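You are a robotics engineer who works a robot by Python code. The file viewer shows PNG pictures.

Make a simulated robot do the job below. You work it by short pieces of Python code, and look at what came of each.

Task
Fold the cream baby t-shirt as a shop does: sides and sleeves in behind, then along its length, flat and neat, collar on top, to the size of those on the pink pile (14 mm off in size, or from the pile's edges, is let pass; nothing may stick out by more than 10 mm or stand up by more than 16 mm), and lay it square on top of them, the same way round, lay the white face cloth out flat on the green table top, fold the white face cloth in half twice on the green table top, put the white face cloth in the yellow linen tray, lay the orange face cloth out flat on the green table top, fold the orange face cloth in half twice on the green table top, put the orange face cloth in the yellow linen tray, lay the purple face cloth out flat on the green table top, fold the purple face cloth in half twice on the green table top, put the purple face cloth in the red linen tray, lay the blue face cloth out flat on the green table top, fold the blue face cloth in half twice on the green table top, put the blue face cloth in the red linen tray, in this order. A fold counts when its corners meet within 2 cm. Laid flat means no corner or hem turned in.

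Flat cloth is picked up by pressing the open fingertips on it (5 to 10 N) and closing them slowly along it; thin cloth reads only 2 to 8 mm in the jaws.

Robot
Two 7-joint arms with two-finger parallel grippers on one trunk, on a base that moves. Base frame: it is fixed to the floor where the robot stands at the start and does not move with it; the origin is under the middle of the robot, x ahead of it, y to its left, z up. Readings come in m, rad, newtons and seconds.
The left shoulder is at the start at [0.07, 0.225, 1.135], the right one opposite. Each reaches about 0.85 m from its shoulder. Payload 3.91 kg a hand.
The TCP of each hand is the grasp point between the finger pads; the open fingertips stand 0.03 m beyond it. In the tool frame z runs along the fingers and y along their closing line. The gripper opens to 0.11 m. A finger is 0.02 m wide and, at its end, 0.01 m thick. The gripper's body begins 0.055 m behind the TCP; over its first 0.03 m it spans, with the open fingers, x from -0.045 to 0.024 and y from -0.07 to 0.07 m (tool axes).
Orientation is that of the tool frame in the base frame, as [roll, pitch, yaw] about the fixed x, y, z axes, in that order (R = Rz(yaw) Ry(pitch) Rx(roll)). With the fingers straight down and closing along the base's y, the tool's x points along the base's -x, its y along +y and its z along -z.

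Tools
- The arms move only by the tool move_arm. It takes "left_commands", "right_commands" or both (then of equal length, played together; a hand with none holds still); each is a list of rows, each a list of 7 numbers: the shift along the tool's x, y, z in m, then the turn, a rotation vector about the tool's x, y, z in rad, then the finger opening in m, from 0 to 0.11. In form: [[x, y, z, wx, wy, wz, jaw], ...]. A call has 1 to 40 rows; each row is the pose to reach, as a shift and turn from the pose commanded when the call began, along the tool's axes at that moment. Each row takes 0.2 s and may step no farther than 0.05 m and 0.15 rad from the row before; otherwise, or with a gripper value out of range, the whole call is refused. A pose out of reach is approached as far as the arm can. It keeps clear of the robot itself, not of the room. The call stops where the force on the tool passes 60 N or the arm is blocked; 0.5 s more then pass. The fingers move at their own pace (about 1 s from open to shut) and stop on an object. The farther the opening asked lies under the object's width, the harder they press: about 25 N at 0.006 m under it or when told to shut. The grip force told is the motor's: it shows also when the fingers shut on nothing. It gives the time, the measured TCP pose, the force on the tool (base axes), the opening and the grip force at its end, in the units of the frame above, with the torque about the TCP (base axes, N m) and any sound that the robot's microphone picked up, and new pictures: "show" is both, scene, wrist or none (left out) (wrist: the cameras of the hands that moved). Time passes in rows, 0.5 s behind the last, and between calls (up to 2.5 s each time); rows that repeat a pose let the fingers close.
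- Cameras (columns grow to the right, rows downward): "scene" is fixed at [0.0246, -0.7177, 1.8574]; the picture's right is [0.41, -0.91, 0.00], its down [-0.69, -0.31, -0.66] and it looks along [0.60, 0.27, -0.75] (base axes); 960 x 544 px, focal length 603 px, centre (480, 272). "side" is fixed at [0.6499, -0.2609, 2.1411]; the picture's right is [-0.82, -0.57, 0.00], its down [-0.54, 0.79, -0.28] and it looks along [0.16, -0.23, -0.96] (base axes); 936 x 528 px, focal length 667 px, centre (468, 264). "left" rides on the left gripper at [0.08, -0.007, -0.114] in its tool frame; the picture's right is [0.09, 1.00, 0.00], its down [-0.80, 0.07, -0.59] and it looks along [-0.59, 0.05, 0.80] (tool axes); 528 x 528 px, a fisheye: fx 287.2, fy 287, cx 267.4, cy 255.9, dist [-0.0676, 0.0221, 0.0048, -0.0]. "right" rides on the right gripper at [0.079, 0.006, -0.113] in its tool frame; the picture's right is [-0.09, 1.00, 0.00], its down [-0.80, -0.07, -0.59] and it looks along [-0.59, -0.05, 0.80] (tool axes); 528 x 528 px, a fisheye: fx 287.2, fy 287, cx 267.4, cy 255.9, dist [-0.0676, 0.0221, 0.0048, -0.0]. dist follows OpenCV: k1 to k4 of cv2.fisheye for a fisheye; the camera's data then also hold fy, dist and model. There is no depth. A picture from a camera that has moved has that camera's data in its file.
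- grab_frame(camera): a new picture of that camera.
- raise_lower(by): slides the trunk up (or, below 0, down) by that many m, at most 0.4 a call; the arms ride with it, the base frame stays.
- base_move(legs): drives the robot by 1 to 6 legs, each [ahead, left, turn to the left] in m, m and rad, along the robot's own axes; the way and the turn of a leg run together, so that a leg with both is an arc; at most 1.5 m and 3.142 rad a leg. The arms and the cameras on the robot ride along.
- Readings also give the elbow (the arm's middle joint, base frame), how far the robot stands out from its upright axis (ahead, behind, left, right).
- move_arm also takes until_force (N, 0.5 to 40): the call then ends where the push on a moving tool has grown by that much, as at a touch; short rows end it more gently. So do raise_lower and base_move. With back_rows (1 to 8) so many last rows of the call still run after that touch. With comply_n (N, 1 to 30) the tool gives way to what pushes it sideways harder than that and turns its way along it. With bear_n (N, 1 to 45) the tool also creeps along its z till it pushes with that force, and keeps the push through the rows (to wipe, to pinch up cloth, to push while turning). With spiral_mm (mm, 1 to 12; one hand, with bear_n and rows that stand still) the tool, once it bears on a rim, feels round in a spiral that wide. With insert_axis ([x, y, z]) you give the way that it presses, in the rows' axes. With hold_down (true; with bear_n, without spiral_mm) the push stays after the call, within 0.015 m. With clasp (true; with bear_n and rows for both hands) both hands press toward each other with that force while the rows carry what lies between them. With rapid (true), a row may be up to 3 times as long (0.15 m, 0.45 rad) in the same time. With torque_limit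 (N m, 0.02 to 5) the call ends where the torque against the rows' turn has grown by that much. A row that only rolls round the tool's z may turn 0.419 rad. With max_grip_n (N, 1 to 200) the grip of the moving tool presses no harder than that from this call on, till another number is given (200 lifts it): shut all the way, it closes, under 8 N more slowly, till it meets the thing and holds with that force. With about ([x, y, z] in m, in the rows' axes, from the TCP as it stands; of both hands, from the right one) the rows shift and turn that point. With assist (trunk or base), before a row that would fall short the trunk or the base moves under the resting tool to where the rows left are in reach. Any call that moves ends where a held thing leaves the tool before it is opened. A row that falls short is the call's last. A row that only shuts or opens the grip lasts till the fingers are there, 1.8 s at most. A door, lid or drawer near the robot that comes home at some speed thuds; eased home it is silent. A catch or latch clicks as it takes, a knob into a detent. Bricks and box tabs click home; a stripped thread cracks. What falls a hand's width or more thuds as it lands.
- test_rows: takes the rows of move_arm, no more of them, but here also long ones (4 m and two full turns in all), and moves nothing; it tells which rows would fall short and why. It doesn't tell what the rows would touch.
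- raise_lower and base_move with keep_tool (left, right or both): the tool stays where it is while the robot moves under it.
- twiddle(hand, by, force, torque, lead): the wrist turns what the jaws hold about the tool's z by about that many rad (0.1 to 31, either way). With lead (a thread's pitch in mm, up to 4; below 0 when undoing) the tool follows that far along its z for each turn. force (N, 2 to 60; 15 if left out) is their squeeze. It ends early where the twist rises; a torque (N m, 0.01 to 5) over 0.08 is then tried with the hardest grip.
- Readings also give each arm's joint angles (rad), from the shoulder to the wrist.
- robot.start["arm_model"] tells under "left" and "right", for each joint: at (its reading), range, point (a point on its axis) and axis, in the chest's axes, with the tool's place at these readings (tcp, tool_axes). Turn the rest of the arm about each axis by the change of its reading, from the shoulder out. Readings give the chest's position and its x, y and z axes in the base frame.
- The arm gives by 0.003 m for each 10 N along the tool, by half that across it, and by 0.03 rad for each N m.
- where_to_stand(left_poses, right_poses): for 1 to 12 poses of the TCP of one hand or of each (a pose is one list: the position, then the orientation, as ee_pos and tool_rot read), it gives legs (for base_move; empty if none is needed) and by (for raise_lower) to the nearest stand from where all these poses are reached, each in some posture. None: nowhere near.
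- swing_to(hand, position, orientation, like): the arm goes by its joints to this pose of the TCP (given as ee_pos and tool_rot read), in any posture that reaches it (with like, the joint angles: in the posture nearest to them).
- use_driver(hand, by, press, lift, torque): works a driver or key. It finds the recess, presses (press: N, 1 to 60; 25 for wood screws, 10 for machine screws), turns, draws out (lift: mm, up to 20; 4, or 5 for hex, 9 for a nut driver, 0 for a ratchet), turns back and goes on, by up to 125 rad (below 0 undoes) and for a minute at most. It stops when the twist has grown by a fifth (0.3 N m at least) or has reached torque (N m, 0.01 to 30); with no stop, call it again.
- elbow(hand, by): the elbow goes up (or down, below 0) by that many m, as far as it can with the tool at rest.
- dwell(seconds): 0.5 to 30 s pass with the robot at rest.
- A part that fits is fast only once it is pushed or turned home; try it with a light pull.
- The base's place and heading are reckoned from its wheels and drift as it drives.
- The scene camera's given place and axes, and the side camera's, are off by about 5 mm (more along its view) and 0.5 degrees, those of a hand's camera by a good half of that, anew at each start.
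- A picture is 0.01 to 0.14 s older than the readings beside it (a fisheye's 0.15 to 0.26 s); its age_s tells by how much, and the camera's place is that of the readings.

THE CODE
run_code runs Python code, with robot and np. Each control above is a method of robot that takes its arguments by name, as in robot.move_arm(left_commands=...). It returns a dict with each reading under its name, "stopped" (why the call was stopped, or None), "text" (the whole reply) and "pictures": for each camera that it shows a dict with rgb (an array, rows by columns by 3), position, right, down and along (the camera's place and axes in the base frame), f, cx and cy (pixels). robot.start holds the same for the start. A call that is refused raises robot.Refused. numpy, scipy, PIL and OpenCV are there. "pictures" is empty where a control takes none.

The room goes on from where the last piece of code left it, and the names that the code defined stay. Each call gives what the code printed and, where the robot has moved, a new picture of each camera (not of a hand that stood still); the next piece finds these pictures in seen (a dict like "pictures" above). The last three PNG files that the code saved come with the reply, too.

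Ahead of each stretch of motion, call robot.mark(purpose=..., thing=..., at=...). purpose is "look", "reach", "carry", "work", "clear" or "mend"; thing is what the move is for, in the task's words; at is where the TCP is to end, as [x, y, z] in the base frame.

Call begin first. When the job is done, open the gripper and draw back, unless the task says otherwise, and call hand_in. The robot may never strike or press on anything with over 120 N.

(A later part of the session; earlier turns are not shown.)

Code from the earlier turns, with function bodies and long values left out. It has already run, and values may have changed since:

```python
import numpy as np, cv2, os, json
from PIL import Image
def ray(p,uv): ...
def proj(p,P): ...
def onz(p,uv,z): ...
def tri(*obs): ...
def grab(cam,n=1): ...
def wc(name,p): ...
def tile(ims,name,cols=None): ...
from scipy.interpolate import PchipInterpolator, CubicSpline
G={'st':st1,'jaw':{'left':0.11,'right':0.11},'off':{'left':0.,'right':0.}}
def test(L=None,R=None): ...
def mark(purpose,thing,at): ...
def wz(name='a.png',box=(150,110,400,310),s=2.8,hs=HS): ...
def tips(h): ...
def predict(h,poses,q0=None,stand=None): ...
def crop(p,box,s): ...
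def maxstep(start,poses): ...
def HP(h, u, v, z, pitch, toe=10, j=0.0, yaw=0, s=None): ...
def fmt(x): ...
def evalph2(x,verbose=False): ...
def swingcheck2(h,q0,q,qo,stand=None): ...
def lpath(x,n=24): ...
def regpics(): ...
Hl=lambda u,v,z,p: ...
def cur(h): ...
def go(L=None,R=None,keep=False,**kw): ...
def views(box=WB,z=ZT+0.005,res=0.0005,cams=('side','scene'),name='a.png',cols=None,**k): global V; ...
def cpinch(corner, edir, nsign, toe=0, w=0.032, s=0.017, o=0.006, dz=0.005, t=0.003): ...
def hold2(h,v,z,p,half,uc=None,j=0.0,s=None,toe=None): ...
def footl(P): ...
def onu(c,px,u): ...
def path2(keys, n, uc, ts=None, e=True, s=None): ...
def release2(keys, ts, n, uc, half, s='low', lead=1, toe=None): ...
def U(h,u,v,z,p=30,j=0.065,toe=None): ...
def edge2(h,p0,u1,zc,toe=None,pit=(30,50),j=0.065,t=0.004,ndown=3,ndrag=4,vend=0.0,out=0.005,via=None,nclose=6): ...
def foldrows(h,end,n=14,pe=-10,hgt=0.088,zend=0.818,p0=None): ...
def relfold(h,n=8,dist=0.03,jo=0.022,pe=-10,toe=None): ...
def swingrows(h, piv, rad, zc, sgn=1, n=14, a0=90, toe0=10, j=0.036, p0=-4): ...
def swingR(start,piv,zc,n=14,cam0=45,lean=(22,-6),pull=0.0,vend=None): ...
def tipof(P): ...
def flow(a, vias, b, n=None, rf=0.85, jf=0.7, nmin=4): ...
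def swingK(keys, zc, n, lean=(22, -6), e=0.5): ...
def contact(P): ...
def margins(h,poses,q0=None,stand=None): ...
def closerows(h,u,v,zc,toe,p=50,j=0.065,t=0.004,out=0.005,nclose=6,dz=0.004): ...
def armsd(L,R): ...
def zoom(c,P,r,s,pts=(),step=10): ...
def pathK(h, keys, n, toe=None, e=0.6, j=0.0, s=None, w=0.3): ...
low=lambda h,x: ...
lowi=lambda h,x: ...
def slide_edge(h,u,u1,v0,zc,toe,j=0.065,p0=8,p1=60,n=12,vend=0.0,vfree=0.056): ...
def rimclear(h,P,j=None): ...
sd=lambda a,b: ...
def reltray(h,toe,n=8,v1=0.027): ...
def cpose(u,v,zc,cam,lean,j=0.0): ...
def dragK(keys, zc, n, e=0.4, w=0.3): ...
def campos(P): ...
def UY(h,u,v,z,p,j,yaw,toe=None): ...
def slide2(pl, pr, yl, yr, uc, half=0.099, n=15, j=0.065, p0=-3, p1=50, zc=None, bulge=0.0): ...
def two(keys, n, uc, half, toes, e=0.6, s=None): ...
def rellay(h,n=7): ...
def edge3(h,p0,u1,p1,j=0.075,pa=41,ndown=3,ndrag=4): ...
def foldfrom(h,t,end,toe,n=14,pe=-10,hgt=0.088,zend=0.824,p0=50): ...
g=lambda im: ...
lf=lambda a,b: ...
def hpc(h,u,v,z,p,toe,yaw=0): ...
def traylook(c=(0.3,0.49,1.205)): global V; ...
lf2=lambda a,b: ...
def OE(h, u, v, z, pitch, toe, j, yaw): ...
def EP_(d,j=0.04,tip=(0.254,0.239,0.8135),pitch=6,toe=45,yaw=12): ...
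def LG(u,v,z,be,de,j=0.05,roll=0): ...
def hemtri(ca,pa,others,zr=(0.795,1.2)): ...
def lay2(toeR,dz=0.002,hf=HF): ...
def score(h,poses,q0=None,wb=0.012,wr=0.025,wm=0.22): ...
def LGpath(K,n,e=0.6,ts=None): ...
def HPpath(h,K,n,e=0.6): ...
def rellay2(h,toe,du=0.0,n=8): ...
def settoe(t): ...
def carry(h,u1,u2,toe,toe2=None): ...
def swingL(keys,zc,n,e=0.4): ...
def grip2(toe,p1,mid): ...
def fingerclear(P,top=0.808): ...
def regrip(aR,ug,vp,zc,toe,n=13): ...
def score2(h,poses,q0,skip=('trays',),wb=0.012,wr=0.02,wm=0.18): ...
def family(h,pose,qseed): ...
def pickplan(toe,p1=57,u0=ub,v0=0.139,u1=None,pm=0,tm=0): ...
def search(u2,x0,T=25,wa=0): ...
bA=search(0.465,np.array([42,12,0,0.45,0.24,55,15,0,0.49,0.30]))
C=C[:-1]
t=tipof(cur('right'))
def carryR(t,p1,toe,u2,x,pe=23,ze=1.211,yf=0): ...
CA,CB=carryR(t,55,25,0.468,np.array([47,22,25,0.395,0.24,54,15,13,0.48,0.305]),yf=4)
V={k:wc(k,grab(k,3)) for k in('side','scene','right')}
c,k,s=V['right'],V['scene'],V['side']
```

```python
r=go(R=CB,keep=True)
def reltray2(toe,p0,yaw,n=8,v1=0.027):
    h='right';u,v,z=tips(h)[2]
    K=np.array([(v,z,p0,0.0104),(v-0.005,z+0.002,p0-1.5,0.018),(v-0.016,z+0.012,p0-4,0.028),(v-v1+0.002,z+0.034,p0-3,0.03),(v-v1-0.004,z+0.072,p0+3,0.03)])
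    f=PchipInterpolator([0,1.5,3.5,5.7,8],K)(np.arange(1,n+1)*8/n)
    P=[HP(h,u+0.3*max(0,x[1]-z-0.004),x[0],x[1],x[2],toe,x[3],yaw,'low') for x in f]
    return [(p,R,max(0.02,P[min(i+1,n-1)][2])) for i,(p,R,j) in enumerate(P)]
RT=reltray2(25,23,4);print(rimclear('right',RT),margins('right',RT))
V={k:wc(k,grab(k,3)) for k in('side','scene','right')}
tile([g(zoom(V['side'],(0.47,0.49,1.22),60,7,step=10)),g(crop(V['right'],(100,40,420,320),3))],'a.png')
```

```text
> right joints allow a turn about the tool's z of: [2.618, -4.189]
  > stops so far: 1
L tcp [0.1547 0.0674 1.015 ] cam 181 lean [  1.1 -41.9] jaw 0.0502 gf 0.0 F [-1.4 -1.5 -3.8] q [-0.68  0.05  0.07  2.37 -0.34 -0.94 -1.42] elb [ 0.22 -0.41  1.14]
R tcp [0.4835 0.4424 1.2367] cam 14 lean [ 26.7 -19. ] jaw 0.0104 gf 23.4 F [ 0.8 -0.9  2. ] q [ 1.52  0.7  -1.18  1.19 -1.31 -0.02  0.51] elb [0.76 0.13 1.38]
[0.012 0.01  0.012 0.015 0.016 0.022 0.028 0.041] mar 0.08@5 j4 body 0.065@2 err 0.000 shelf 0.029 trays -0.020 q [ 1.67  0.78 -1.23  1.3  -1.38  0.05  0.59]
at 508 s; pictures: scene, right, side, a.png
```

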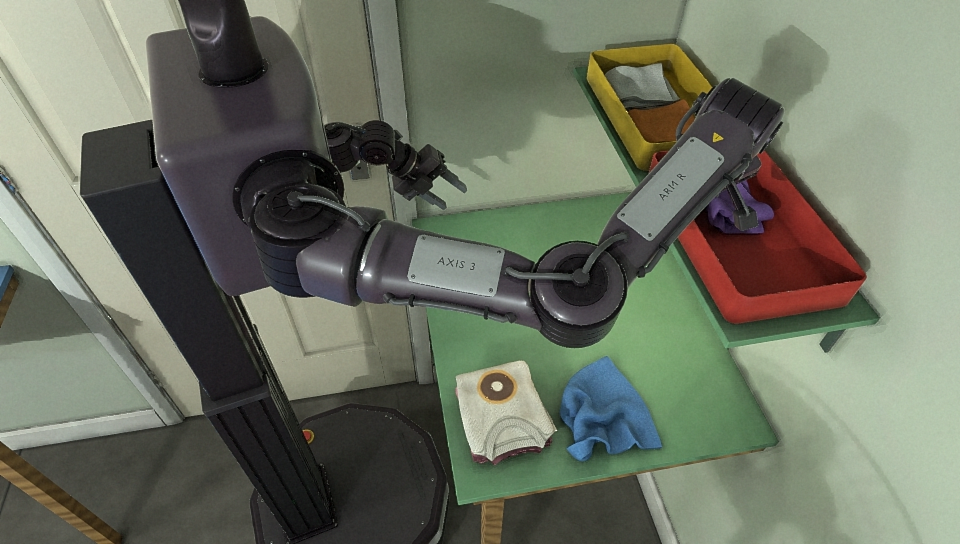

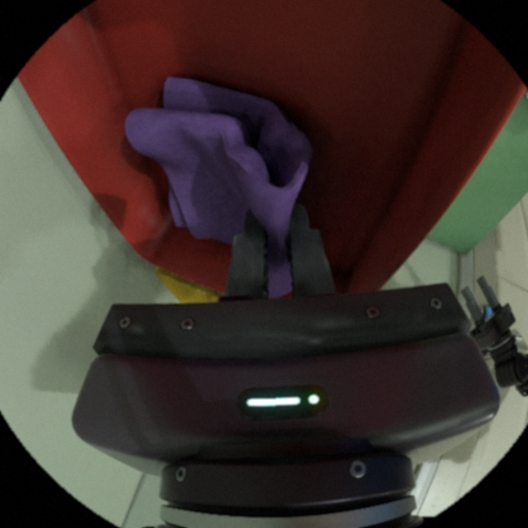

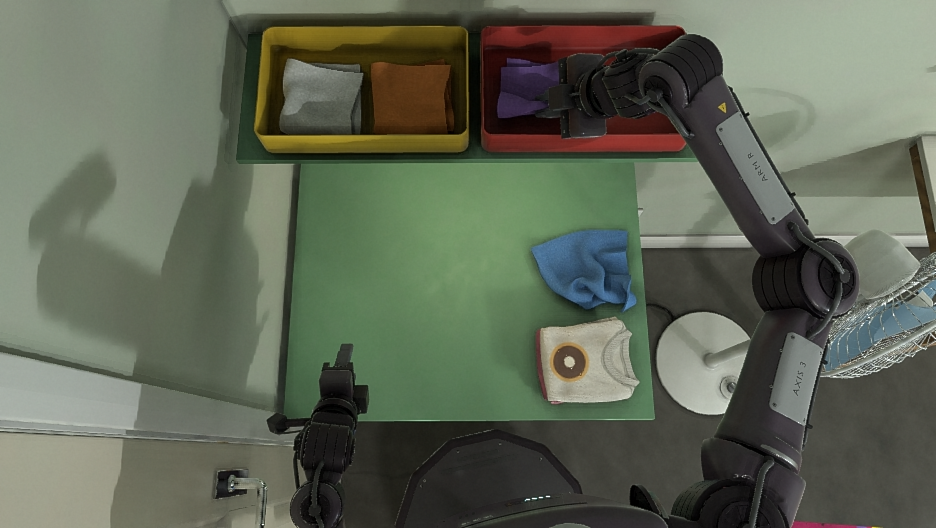

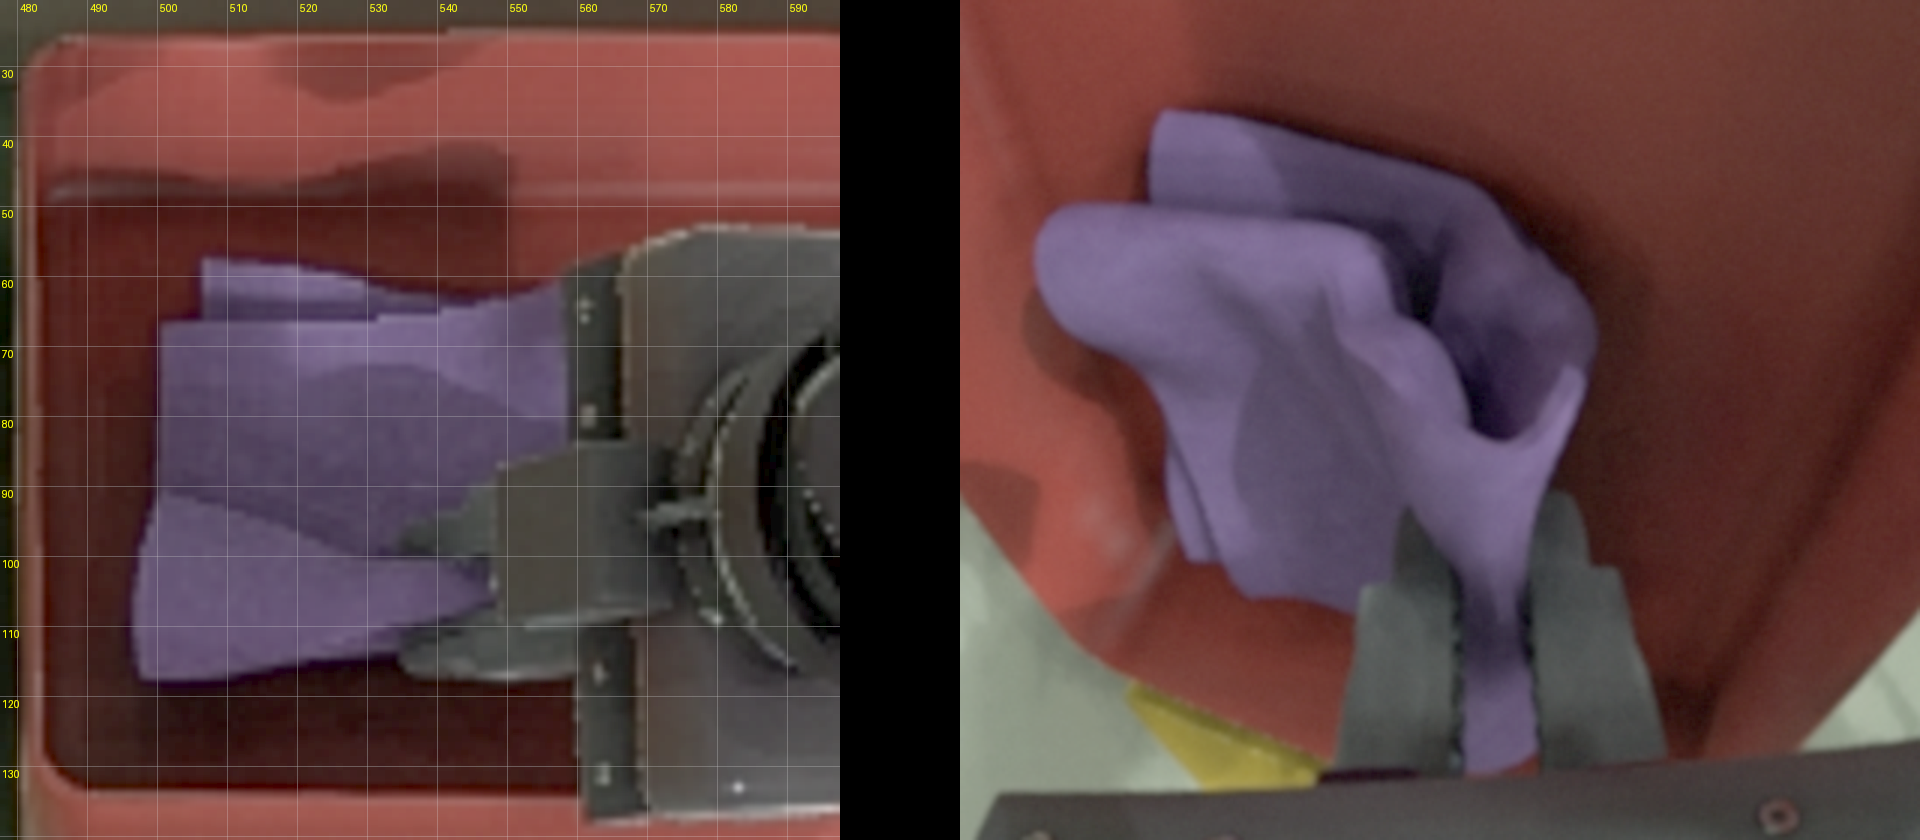

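```python
mark('clear','purple face cloth',RT[-1][0])
print(test(R=RT))
r=go(R=RT)
V={k:wc(k,grab(k,6)) for k in('side','scene','right')}
tile([g(zoom(V['side'],(0.47,0.49,1.2),50,9,step=10)),g(crop(V['right'],(100,40,420,320),3))],'a.png')
```

```text
every row is in reach
  > right joints allow a turn about the tool's z of: [2.443, -4.014]
  > stops so far: 1
L tcp [0.1551 0.0674 1.0154] cam 181 lean [  1.1 -41.9] jaw 0.0502 gf 0.0 F [-2.2 -1.3 -3.4] q [-0.68  0.05  0.07  2.37 -0.34 -0.94 -1.42] elb [ 0.22 -0.41  1.14]
R tcp [0.5037 0.4178 1.3134] cam 15 lean [ 26.8 -21.5] jaw 0.0304 gf 0.1 F [-0.9 -1.5 -0.9] q [ 1.83  0.82 -1.48  1.37 -1.26  0.18  0.68] elb [0.79 0.1  1.44]
at 510 s; pictures: scene, right, side, a.png
```

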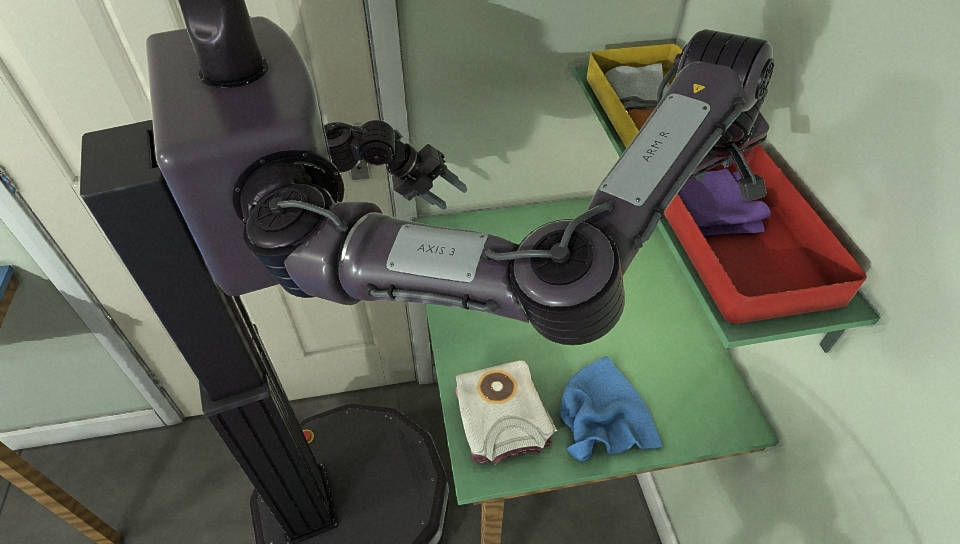

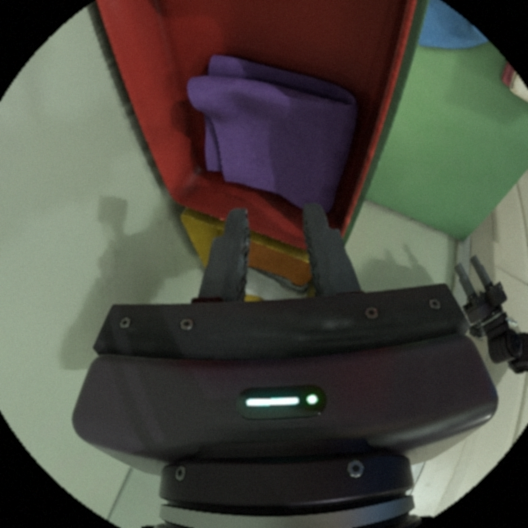

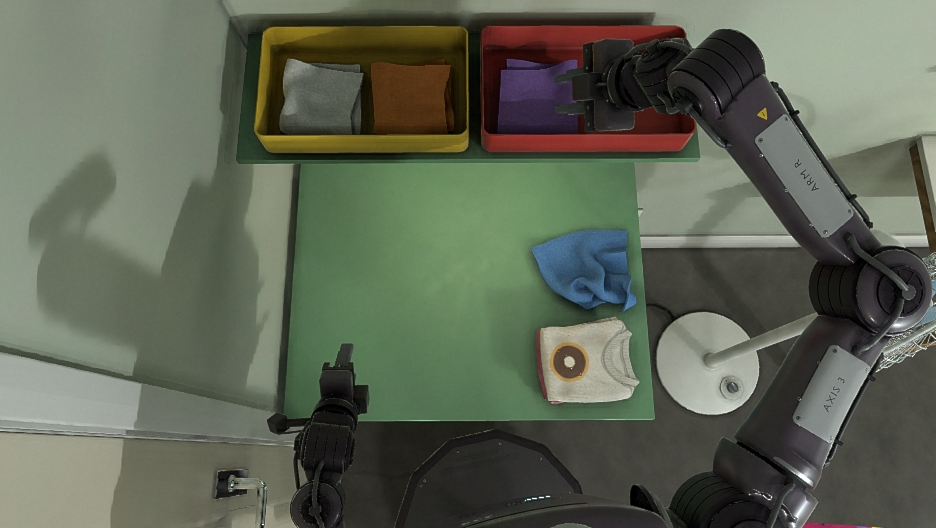

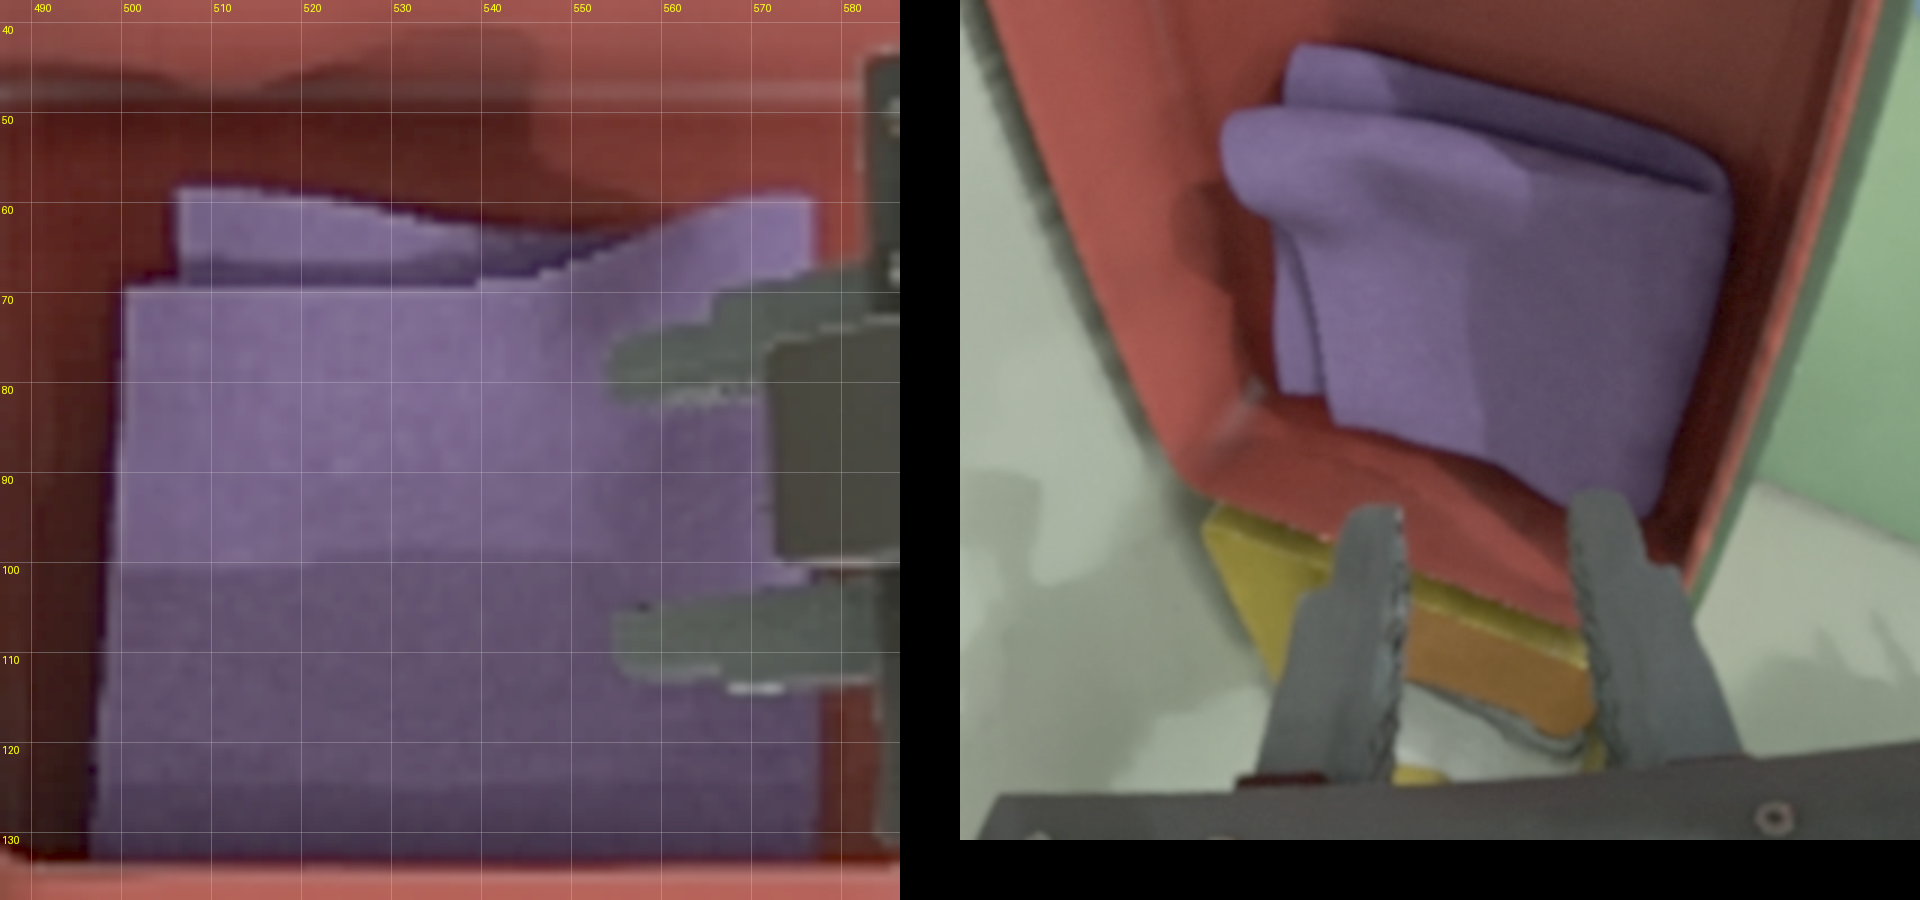

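```python
c,k,s=V['right'],V['scene'],V['side']
tile([g(zoom(c,(0.42,0.53,1.197),35,13,step=5)),g(zoom(s,(0.42,0.53,1.197),17,26,step=5))],'a.png')
P4,e4=tri((c,(225.3,181.7)),(s,(500.3,69.3)));P3,e3=tri((c,(206.7,171)),(s,(506.3,58.3)))
print(np.round(P4,4),np.round(e4,4),np.round(P3,4),np.round(e3,4),np.linalg.norm(P4-P3))
for z in(1.198,):print(np.round(onz(s,(500.3,69.3),z+0.004),4),np.round(onz(s,(506.3,58.3),z),4),np.round(onz(c,(225.3,181.7),z+0.004),4),np.round(onz(c,(206.7,171),z),4))
```

```text
[0.4115 0.5137 1.2166] [0.0004 0.0004] [0.4213 0.5332 1.2174] [0.0007 0.0007] 0.02184840497303055
[0.4123 0.5225 1.202 ] [0.4226 0.5451 1.198 ] [0.3914 0.5254 1.202 ] [0.3957 0.5515 1.198 ]
at 510 s; pictures: a.png
```

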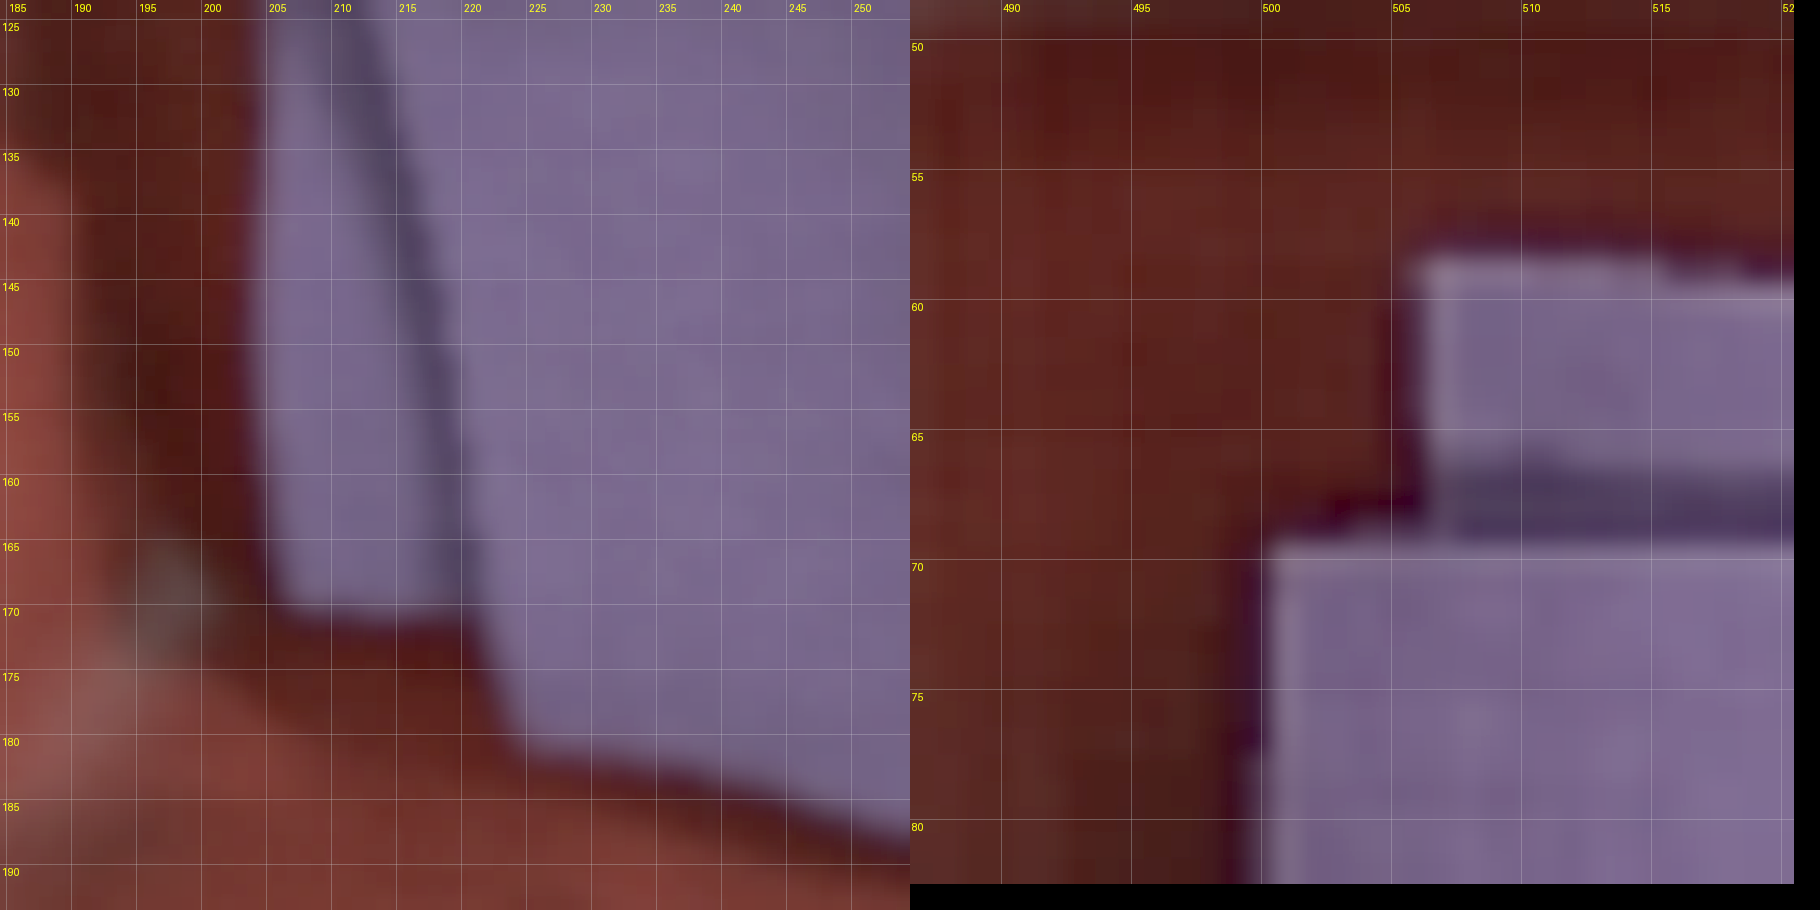

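```python
V={k:wc(k,grab(k,12)) for k in('side','scene','right','left')}
c,k,s=V['right'],V['scene'],V['side']
g2=lambda im:Image.fromarray(np.clip(255*(np.asarray(im)/255.*1.6)**0.6,0,255).astype(np.uint8))
fl=[(0.385,0.571,1.184),(0.385,0.393,1.184),(0.38,0.576,1.24),(0.38,0.388,1.24),(0.5,0.571,1.184),(0.5,0.576,1.24)]
tile([g2(zoom(c,(0.46,0.49,1.2),115,4,pts=fl,step=20)),g2(zoom(s,(0.45,0.49,1.21),66,7,pts=fl,step=10))],'a.png')
tile([g2(zoom(k,(0.47,0.49,1.2),60,8,pts=fl,step=10))],'b.png')
print(tri((c,(197,170)),(s,(488,49))))
print('fold corners',tri((c,(211,56)),(k,(765,232))))
```

```text
(array([0.3937, 0.5637, 1.1983]), [np.float64(0.0013493221593418598), np.float64(0.001349322159342125)])
fold corners (array([0.5312, 0.5372, 1.1746]), [np.float64(0.00025956466116990615), np.float64(0.0002595646611700309)])
at 510 s; pictures: a.png, b.png
```

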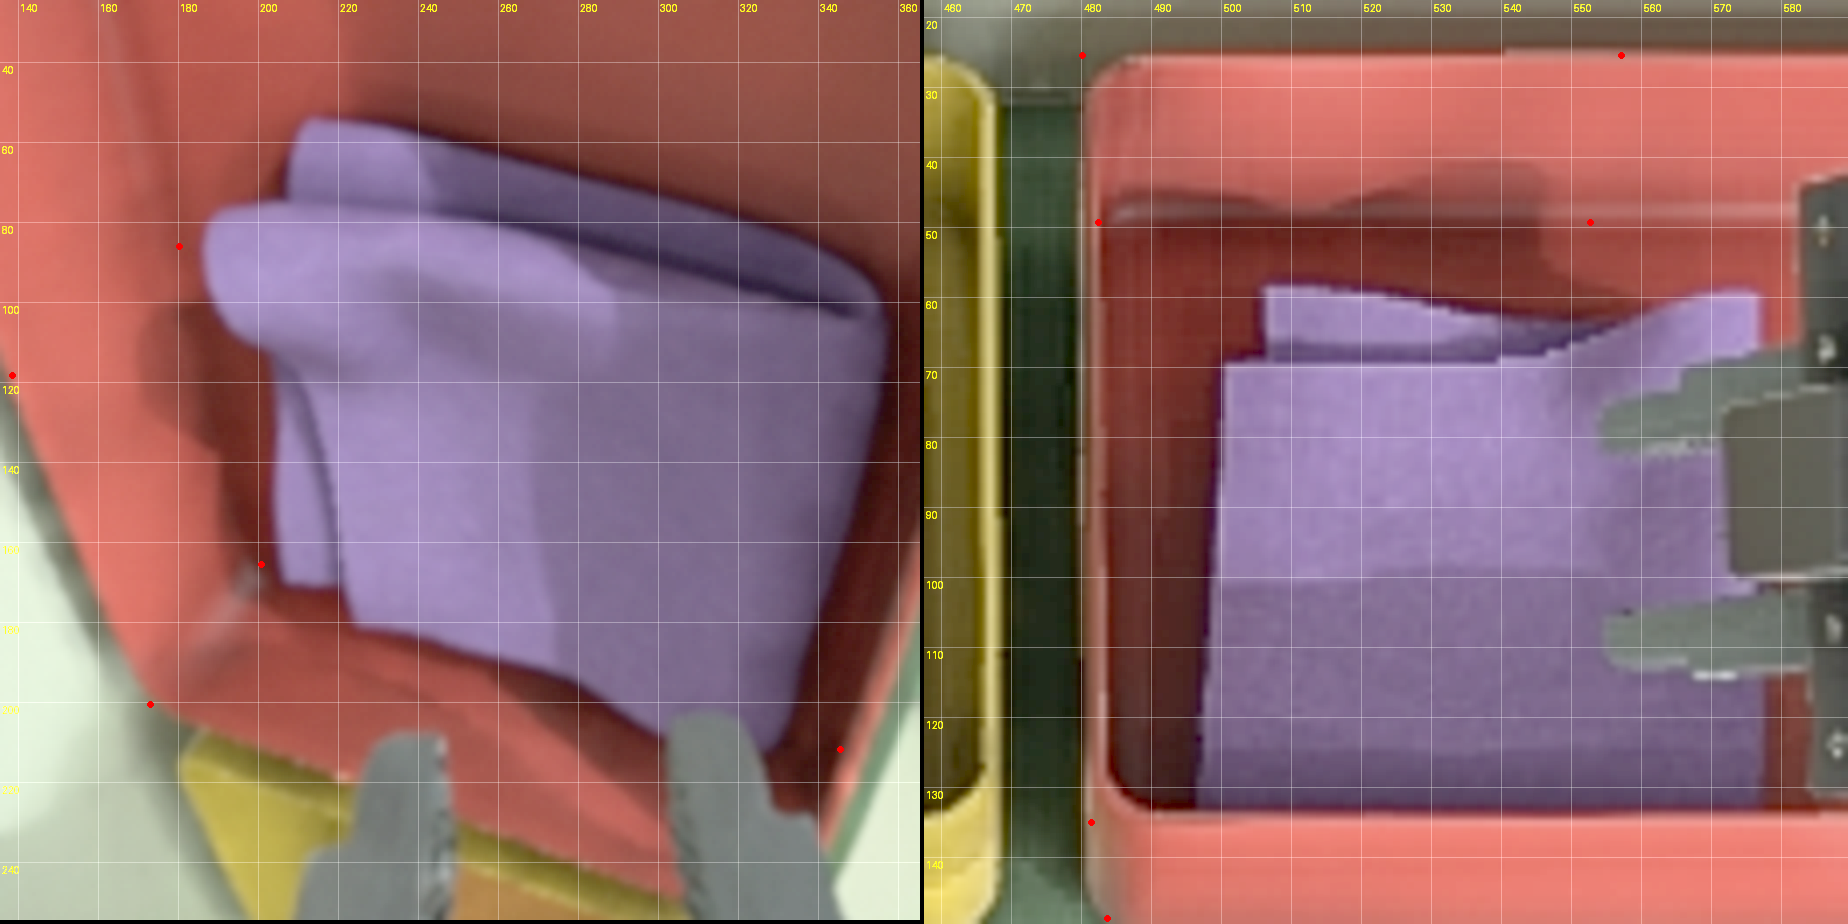

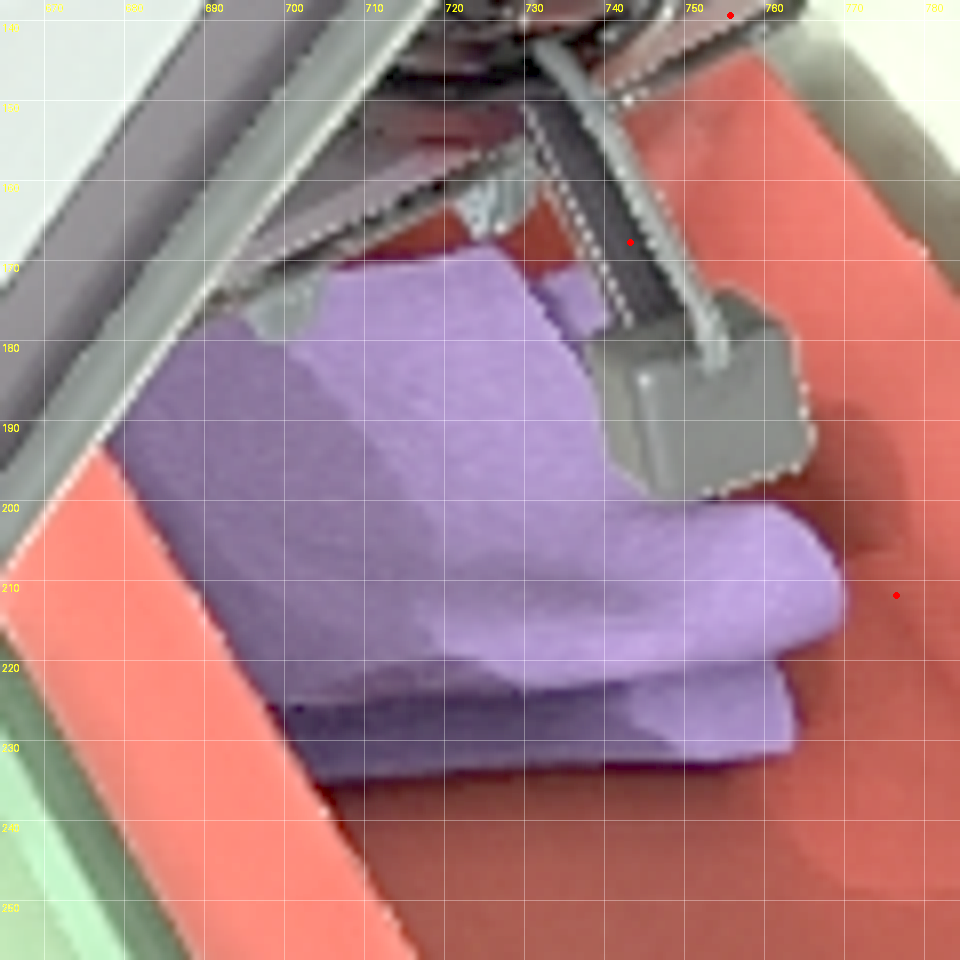

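```python
def hemtri2(ca,pa,others,zr=(1.17,1.26)):
    o,d=ray(ca,pa);ts=np.linspace(0.05,1.6,8000);P=o+ts[:,None]*d;P=P[(P[:,2]>zr[0])&(P[:,2]<zr[1])];e=0
    for cb,pl in others:
        pl=np.array(pl,float);pl=np.concatenate([np.linspace(a,b,30) for a,b in zip(pl[:-1],pl[1:])]);q=proj(cb,P);sc=np.linalg.norm(P.mean(0)-cb['position'])/cb['f']
        e=e+(np.linalg.norm(q[:,None]-pl[None],axis=-1).min(1)*sc)**2
    i=e.argmin();return np.round(P[i],4),round(float(np.sqrt(e[i])),4)
print('top 3cam',tri((c,(224.7,181.3)),(s,(500.4,69.3)),(k,(725.5,168.3))))
print('top c+k',tri((c,(224.7,181.3)),(k,(725.5,168.3))));print('top s+k',tri((s,(500.4,69.3)),(k,(725.5,168.3))))
lh=[(500.4,69.3),(499.3,90),(498,110),(496,133)]
for p in[(240,183),(260,189),(278,194),(292,203),(303,209)]:print('left hem',p,hemtri2(c,p,[(s,lh)]))
fh=[(500.4,69.3),(520,69.3),(540,69),(550,67),(560,63.5),(570,59)]
for p in[(221,165),(218,148),(213,130),(205,115)]:print('far hem',p,hemtri2(c,p,[(s,fh)]))
print('lower fold end',tri((c,(212,55)),(k,(763.5,231))))
print('upper fold end',tri((c,(187,84)),(k,(770,212)),(s,(575,59))))
```

```text
top 3cam (array([0.4118, 0.5146, 1.2146]), [np.float64(0.0018458234843678541), np.float64(0.00015550435904267162), np.float64(0.0018589600491026258)])
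top c+k (array([0.419 , 0.5098, 1.2205]), [np.float64(0.0017145401557728053), np.float64(0.0017145401557729079)])
top s+k (array([0.4117, 0.5154, 1.2124]), [np.float64(0.0004874436012252807), np.float64(0.00048744360122540405)])
left hem (240, 183) (array([0.4108, 0.4996, 1.2125]), 0.0003)
left hem (260, 189) (array([0.4094, 0.4783, 1.2112]), 0.0004)
left hem (278, 194) (array([0.4082, 0.4601, 1.2093]), 0.0005)
left hem (292, 203) (array([0.4069, 0.4439, 1.2133]), 0.0001)
left hem (303, 209) (array([0.4057, 0.432 , 1.2149]), 0.0003)
far hem (221, 165) (array([0.4526, 0.5041, 1.2311]), 0.0001)
far hem (218, 148) (array([0.468 , 0.5072, 1.2266]), 0.0)
far hem (213, 130) (array([0.4827, 0.5128, 1.2213]), 0.0001)
far hem (205, 115) (array([0.498 , 0.5176, 1.2217]), 0.0)
lower fold end (array([0.5364, 0.529 , 1.1836]), [np.float64(0.00029905149030828377), np.float64(0.00029905149030853525)])
upper fold end (array([0.5284, 0.5297, 1.2193]), [np.float64(0.002193714275510369), np.float64(0.0018724461417846624), np.float64(0.00046923820090083023)])
at 510 s; pictures: none, as the robot has not moved
```

```python
aL=cur('left');aR=cur('right');tl=tipof(aL);tg=np.array([0.415,0.51,1.19])
def viewinfo(P):
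    cp=campos(P);d=tg-cp;dt=P[1].T@d
    return 'cam %s ang %.0f/%.0f tool %.2f %.2f dist %.2f'%(np.round(cp,3),np.degrees(np.arctan2(d[0],-d[2])),np.degrees(np.arctan2(d[1],-d[2])),dt[0]/dt[2],dt[1]/dt[2],np.linalg.norm(d))
for e in[(0.385,0.51,1.36,55,-1,-25),(0.36,0.50,1.37,55,-1,-15),(0.37,0.50,1.38,58,-1,-22),(0.34,0.47,1.40,52,-1,-12),(0.39,0.50,1.35,58,-1,-32)]:
    K=[(*tl,42,-1,0),(0.185,0.20,1.12,50,-1,0),(0.215,0.31,1.30,57,-1,-4),(0.28,0.42,1.365,57,-1,e[5]*0.6),e]
    Lx=pathK('left',K,20,e=0.6,j=0.05)
    print(e,viewinfo(Lx[-1]),margins('left',Lx),round(maxstep(aL,Lx),2),armsd(Lx,[aR]*20).min())
```

```text
(0.385, 0.51, 1.36, 55, -1, -25) cam [0.264 0.435 1.443] ang 31/17 tool -0.43 -0.52 dist 0.30 mar 0.01@19 j1 body 0.002@14 err 0.000  q [ 1.23 -0.39 -0.03  0.89 -0.39 -1.19 -1.44] 0.98 0.103
(0.36, 0.5, 1.37, 55, -1, -15) cam [0.254 0.405 1.453] ang 31/22 tool -0.50 -0.50 dist 0.33 mar 0.05@19 j1 body 0.011@17 err 0.000  q [ 1.17 -0.36 -0.17  1.04 -0.22 -1.27 -1.39] 0.94 0.115
(0.37, 0.5, 1.38, 58, -1, -22) cam [0.252 0.415 1.457] ang 31/20 tool -0.45 -0.55 dist 0.33 mar 0.02@19 j1 body 0.005@15 err 0.000  q [ 1.17 -0.38 -0.06  1.04 -0.36 -1.22 -1.43] 0.95 0.118
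(0.34, 0.47, 1.4, 52, -1, -12) cam [0.24  0.374 1.49 ] ang 30/24 tool -0.47 -0.42 dist 0.37 mar 0.05@19 j1 body 0.012@19 err 0.000  q [ 1.18 -0.36 -0.16  1.15 -0.18 -1.45 -1.4 ] 0.9 0.141
(0.39, 0.5, 1.35, 58, -1, -32) cam [0.259 0.437 1.427] ang 33/17 tool -0.40 -0.50 dist 0.29 mar 0.00@14 j1 body -0.002@13 err 0.001  q [ 1.17 -0.4   0.07  0.95 -0.55 -1.16 -1.47] 0.99 0.104
at 510 s; pictures: none, as the robot has not moved
```

```python
for e in[(0.33,0.49,1.40,55,-1,0),(0.33,0.50,1.39,58,-8,-5),(0.32,0.50,1.40,55,-10,0),(0.31,0.50,1.40,55,-12,-5),(0.30,0.50,1.41,58,-15,-5),(0.325,0.49,1.41,55,-5,-5)]:
    K=[(*tl,42,-1,0),(0.185,0.20,1.12,50,-1,0),(0.205,0.31,1.30,57,-1,0),(0.25,0.42,1.375,57,(e[4]-1)/2,e[5]*0.6),e]
    Lx=pathK('left',K,20,e=0.6,j=0.05)
    print(e,viewinfo(Lx[-1]),margins('left',Lx),round(maxstep(aL,Lx),2),armsd(Lx,[aR]*20).min())
```

```text
(0.33, 0.49, 1.4, 55, -1, 0) cam [0.253 0.371 1.483] ang 29/25 tool -0.60 -0.57 dist 0.36 mar 0.12@19 j1 body 0.020@19 err 0.000  q [ 1.24 -0.28 -0.39  1.07 -0.02 -1.38 -1.23] 0.92 0.124
(0.33, 0.5, 1.39, 58, -8, -5) cam [0.26  0.375 1.471] ang 29/26 tool -0.71 -0.64 dist 0.35 mar 0.14@2 j3 body 0.021@19 err 0.000  q [ 1.23 -0.24 -0.49  1.07  0.01 -1.31 -1.21] 0.92 0.117
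(0.32, 0.5, 1.4, 55, -10, 0) cam [0.266 0.372 1.489] ang 26/25 tool -0.77 -0.65 dist 0.36 mar 0.14@2 j3 body 0.021@19 err 0.000  q [ 1.34 -0.25 -0.55  0.95  0.03 -1.39 -1.12] 0.92 0.114
(0.31, 0.5, 1.4, 55, -12, -5) cam [0.251 0.376 1.49 ] ang 29/24 tool -0.82 -0.63 dist 0.37 mar 0.14@2 j3 body 0.022@19 err 0.000  q [ 1.3  -0.23 -0.5   1.   -0.   -1.38 -1.2 ] 0.91 0.13
(0.3, 0.5, 1.41, 58, -15, -5) cam [0.248 0.368 1.495] ang 29/25 tool -0.92 -0.72 dist 0.38 mar 0.14@2 j3 body 0.024@19 err 0.000  q [ 1.31 -0.19 -0.58  1.03  0.02 -1.37 -1.15] 0.91 0.135
(0.325, 0.49, 1.41, 55, -5, -5) cam [0.247 0.373 1.496] ang 29/24 tool -0.63 -0.58 dist 0.38 mar 0.12@19 j1 body 0.020@19 err 0.000  q [ 1.26 -0.28 -0.36  1.07 -0.04 -1.39 -1.28] 0.92 0.133
at 510 s; pictures: none, as the robot has not moved
```

```python
e=(0.332,0.492,1.395,55,-1,0)
KLv=[(*tl,42,-1,0),(0.185,0.20,1.12,50,-1,0),(0.205,0.31,1.30,57,-1,0),(0.25,0.42,1.372,57,-1,0),e]
Lx=pathK('left',KLv,20,e=0.6,j=0.05);print(margins('left',Lx),test(L=Lx))
mark('look','purple face cloth',Lx[-1][0])
r=go(L=Lx)
V={k:wc(k,grab(k,12)) for k in('side','scene','right','left')}
tile([g2(zoom(V['left'],(0.43,0.485,1.2),70,8,step=10))],'a.png')
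```

```text
mar 0.12@19 j1 body 0.019@19 err 0.000  q [ 1.23 -0.28 -0.39  1.07 -0.01 -1.37 -1.23] every row is in reach
  > left joints allow a turn about the tool's z of: [4.363, -0.698]
  > stops so far: 1
L tcp [0.3364 0.4659 1.4132] cam 181 lean [  1.3 -55.1] jaw 0.0502 gf 0.0 F [-1.6 -1.4 -4.7] q [ 1.22 -0.27 -0.41  1.12 -0.02 -1.4  -1.21] elb [0.22 0.05 1.3 ]
R tcp [0.504  0.4181 1.3125] cam 15 lean [ 26.9 -21.5] jaw 0.0304 gf 0.1 F [-1.1  0.3  0.1] q [ 1.83  0.83 -1.47  1.39 -1.26  0.17  0.68] elb [0.79 0.1  1.44]
at 515 s; pictures: scene, left, side, a.png
```

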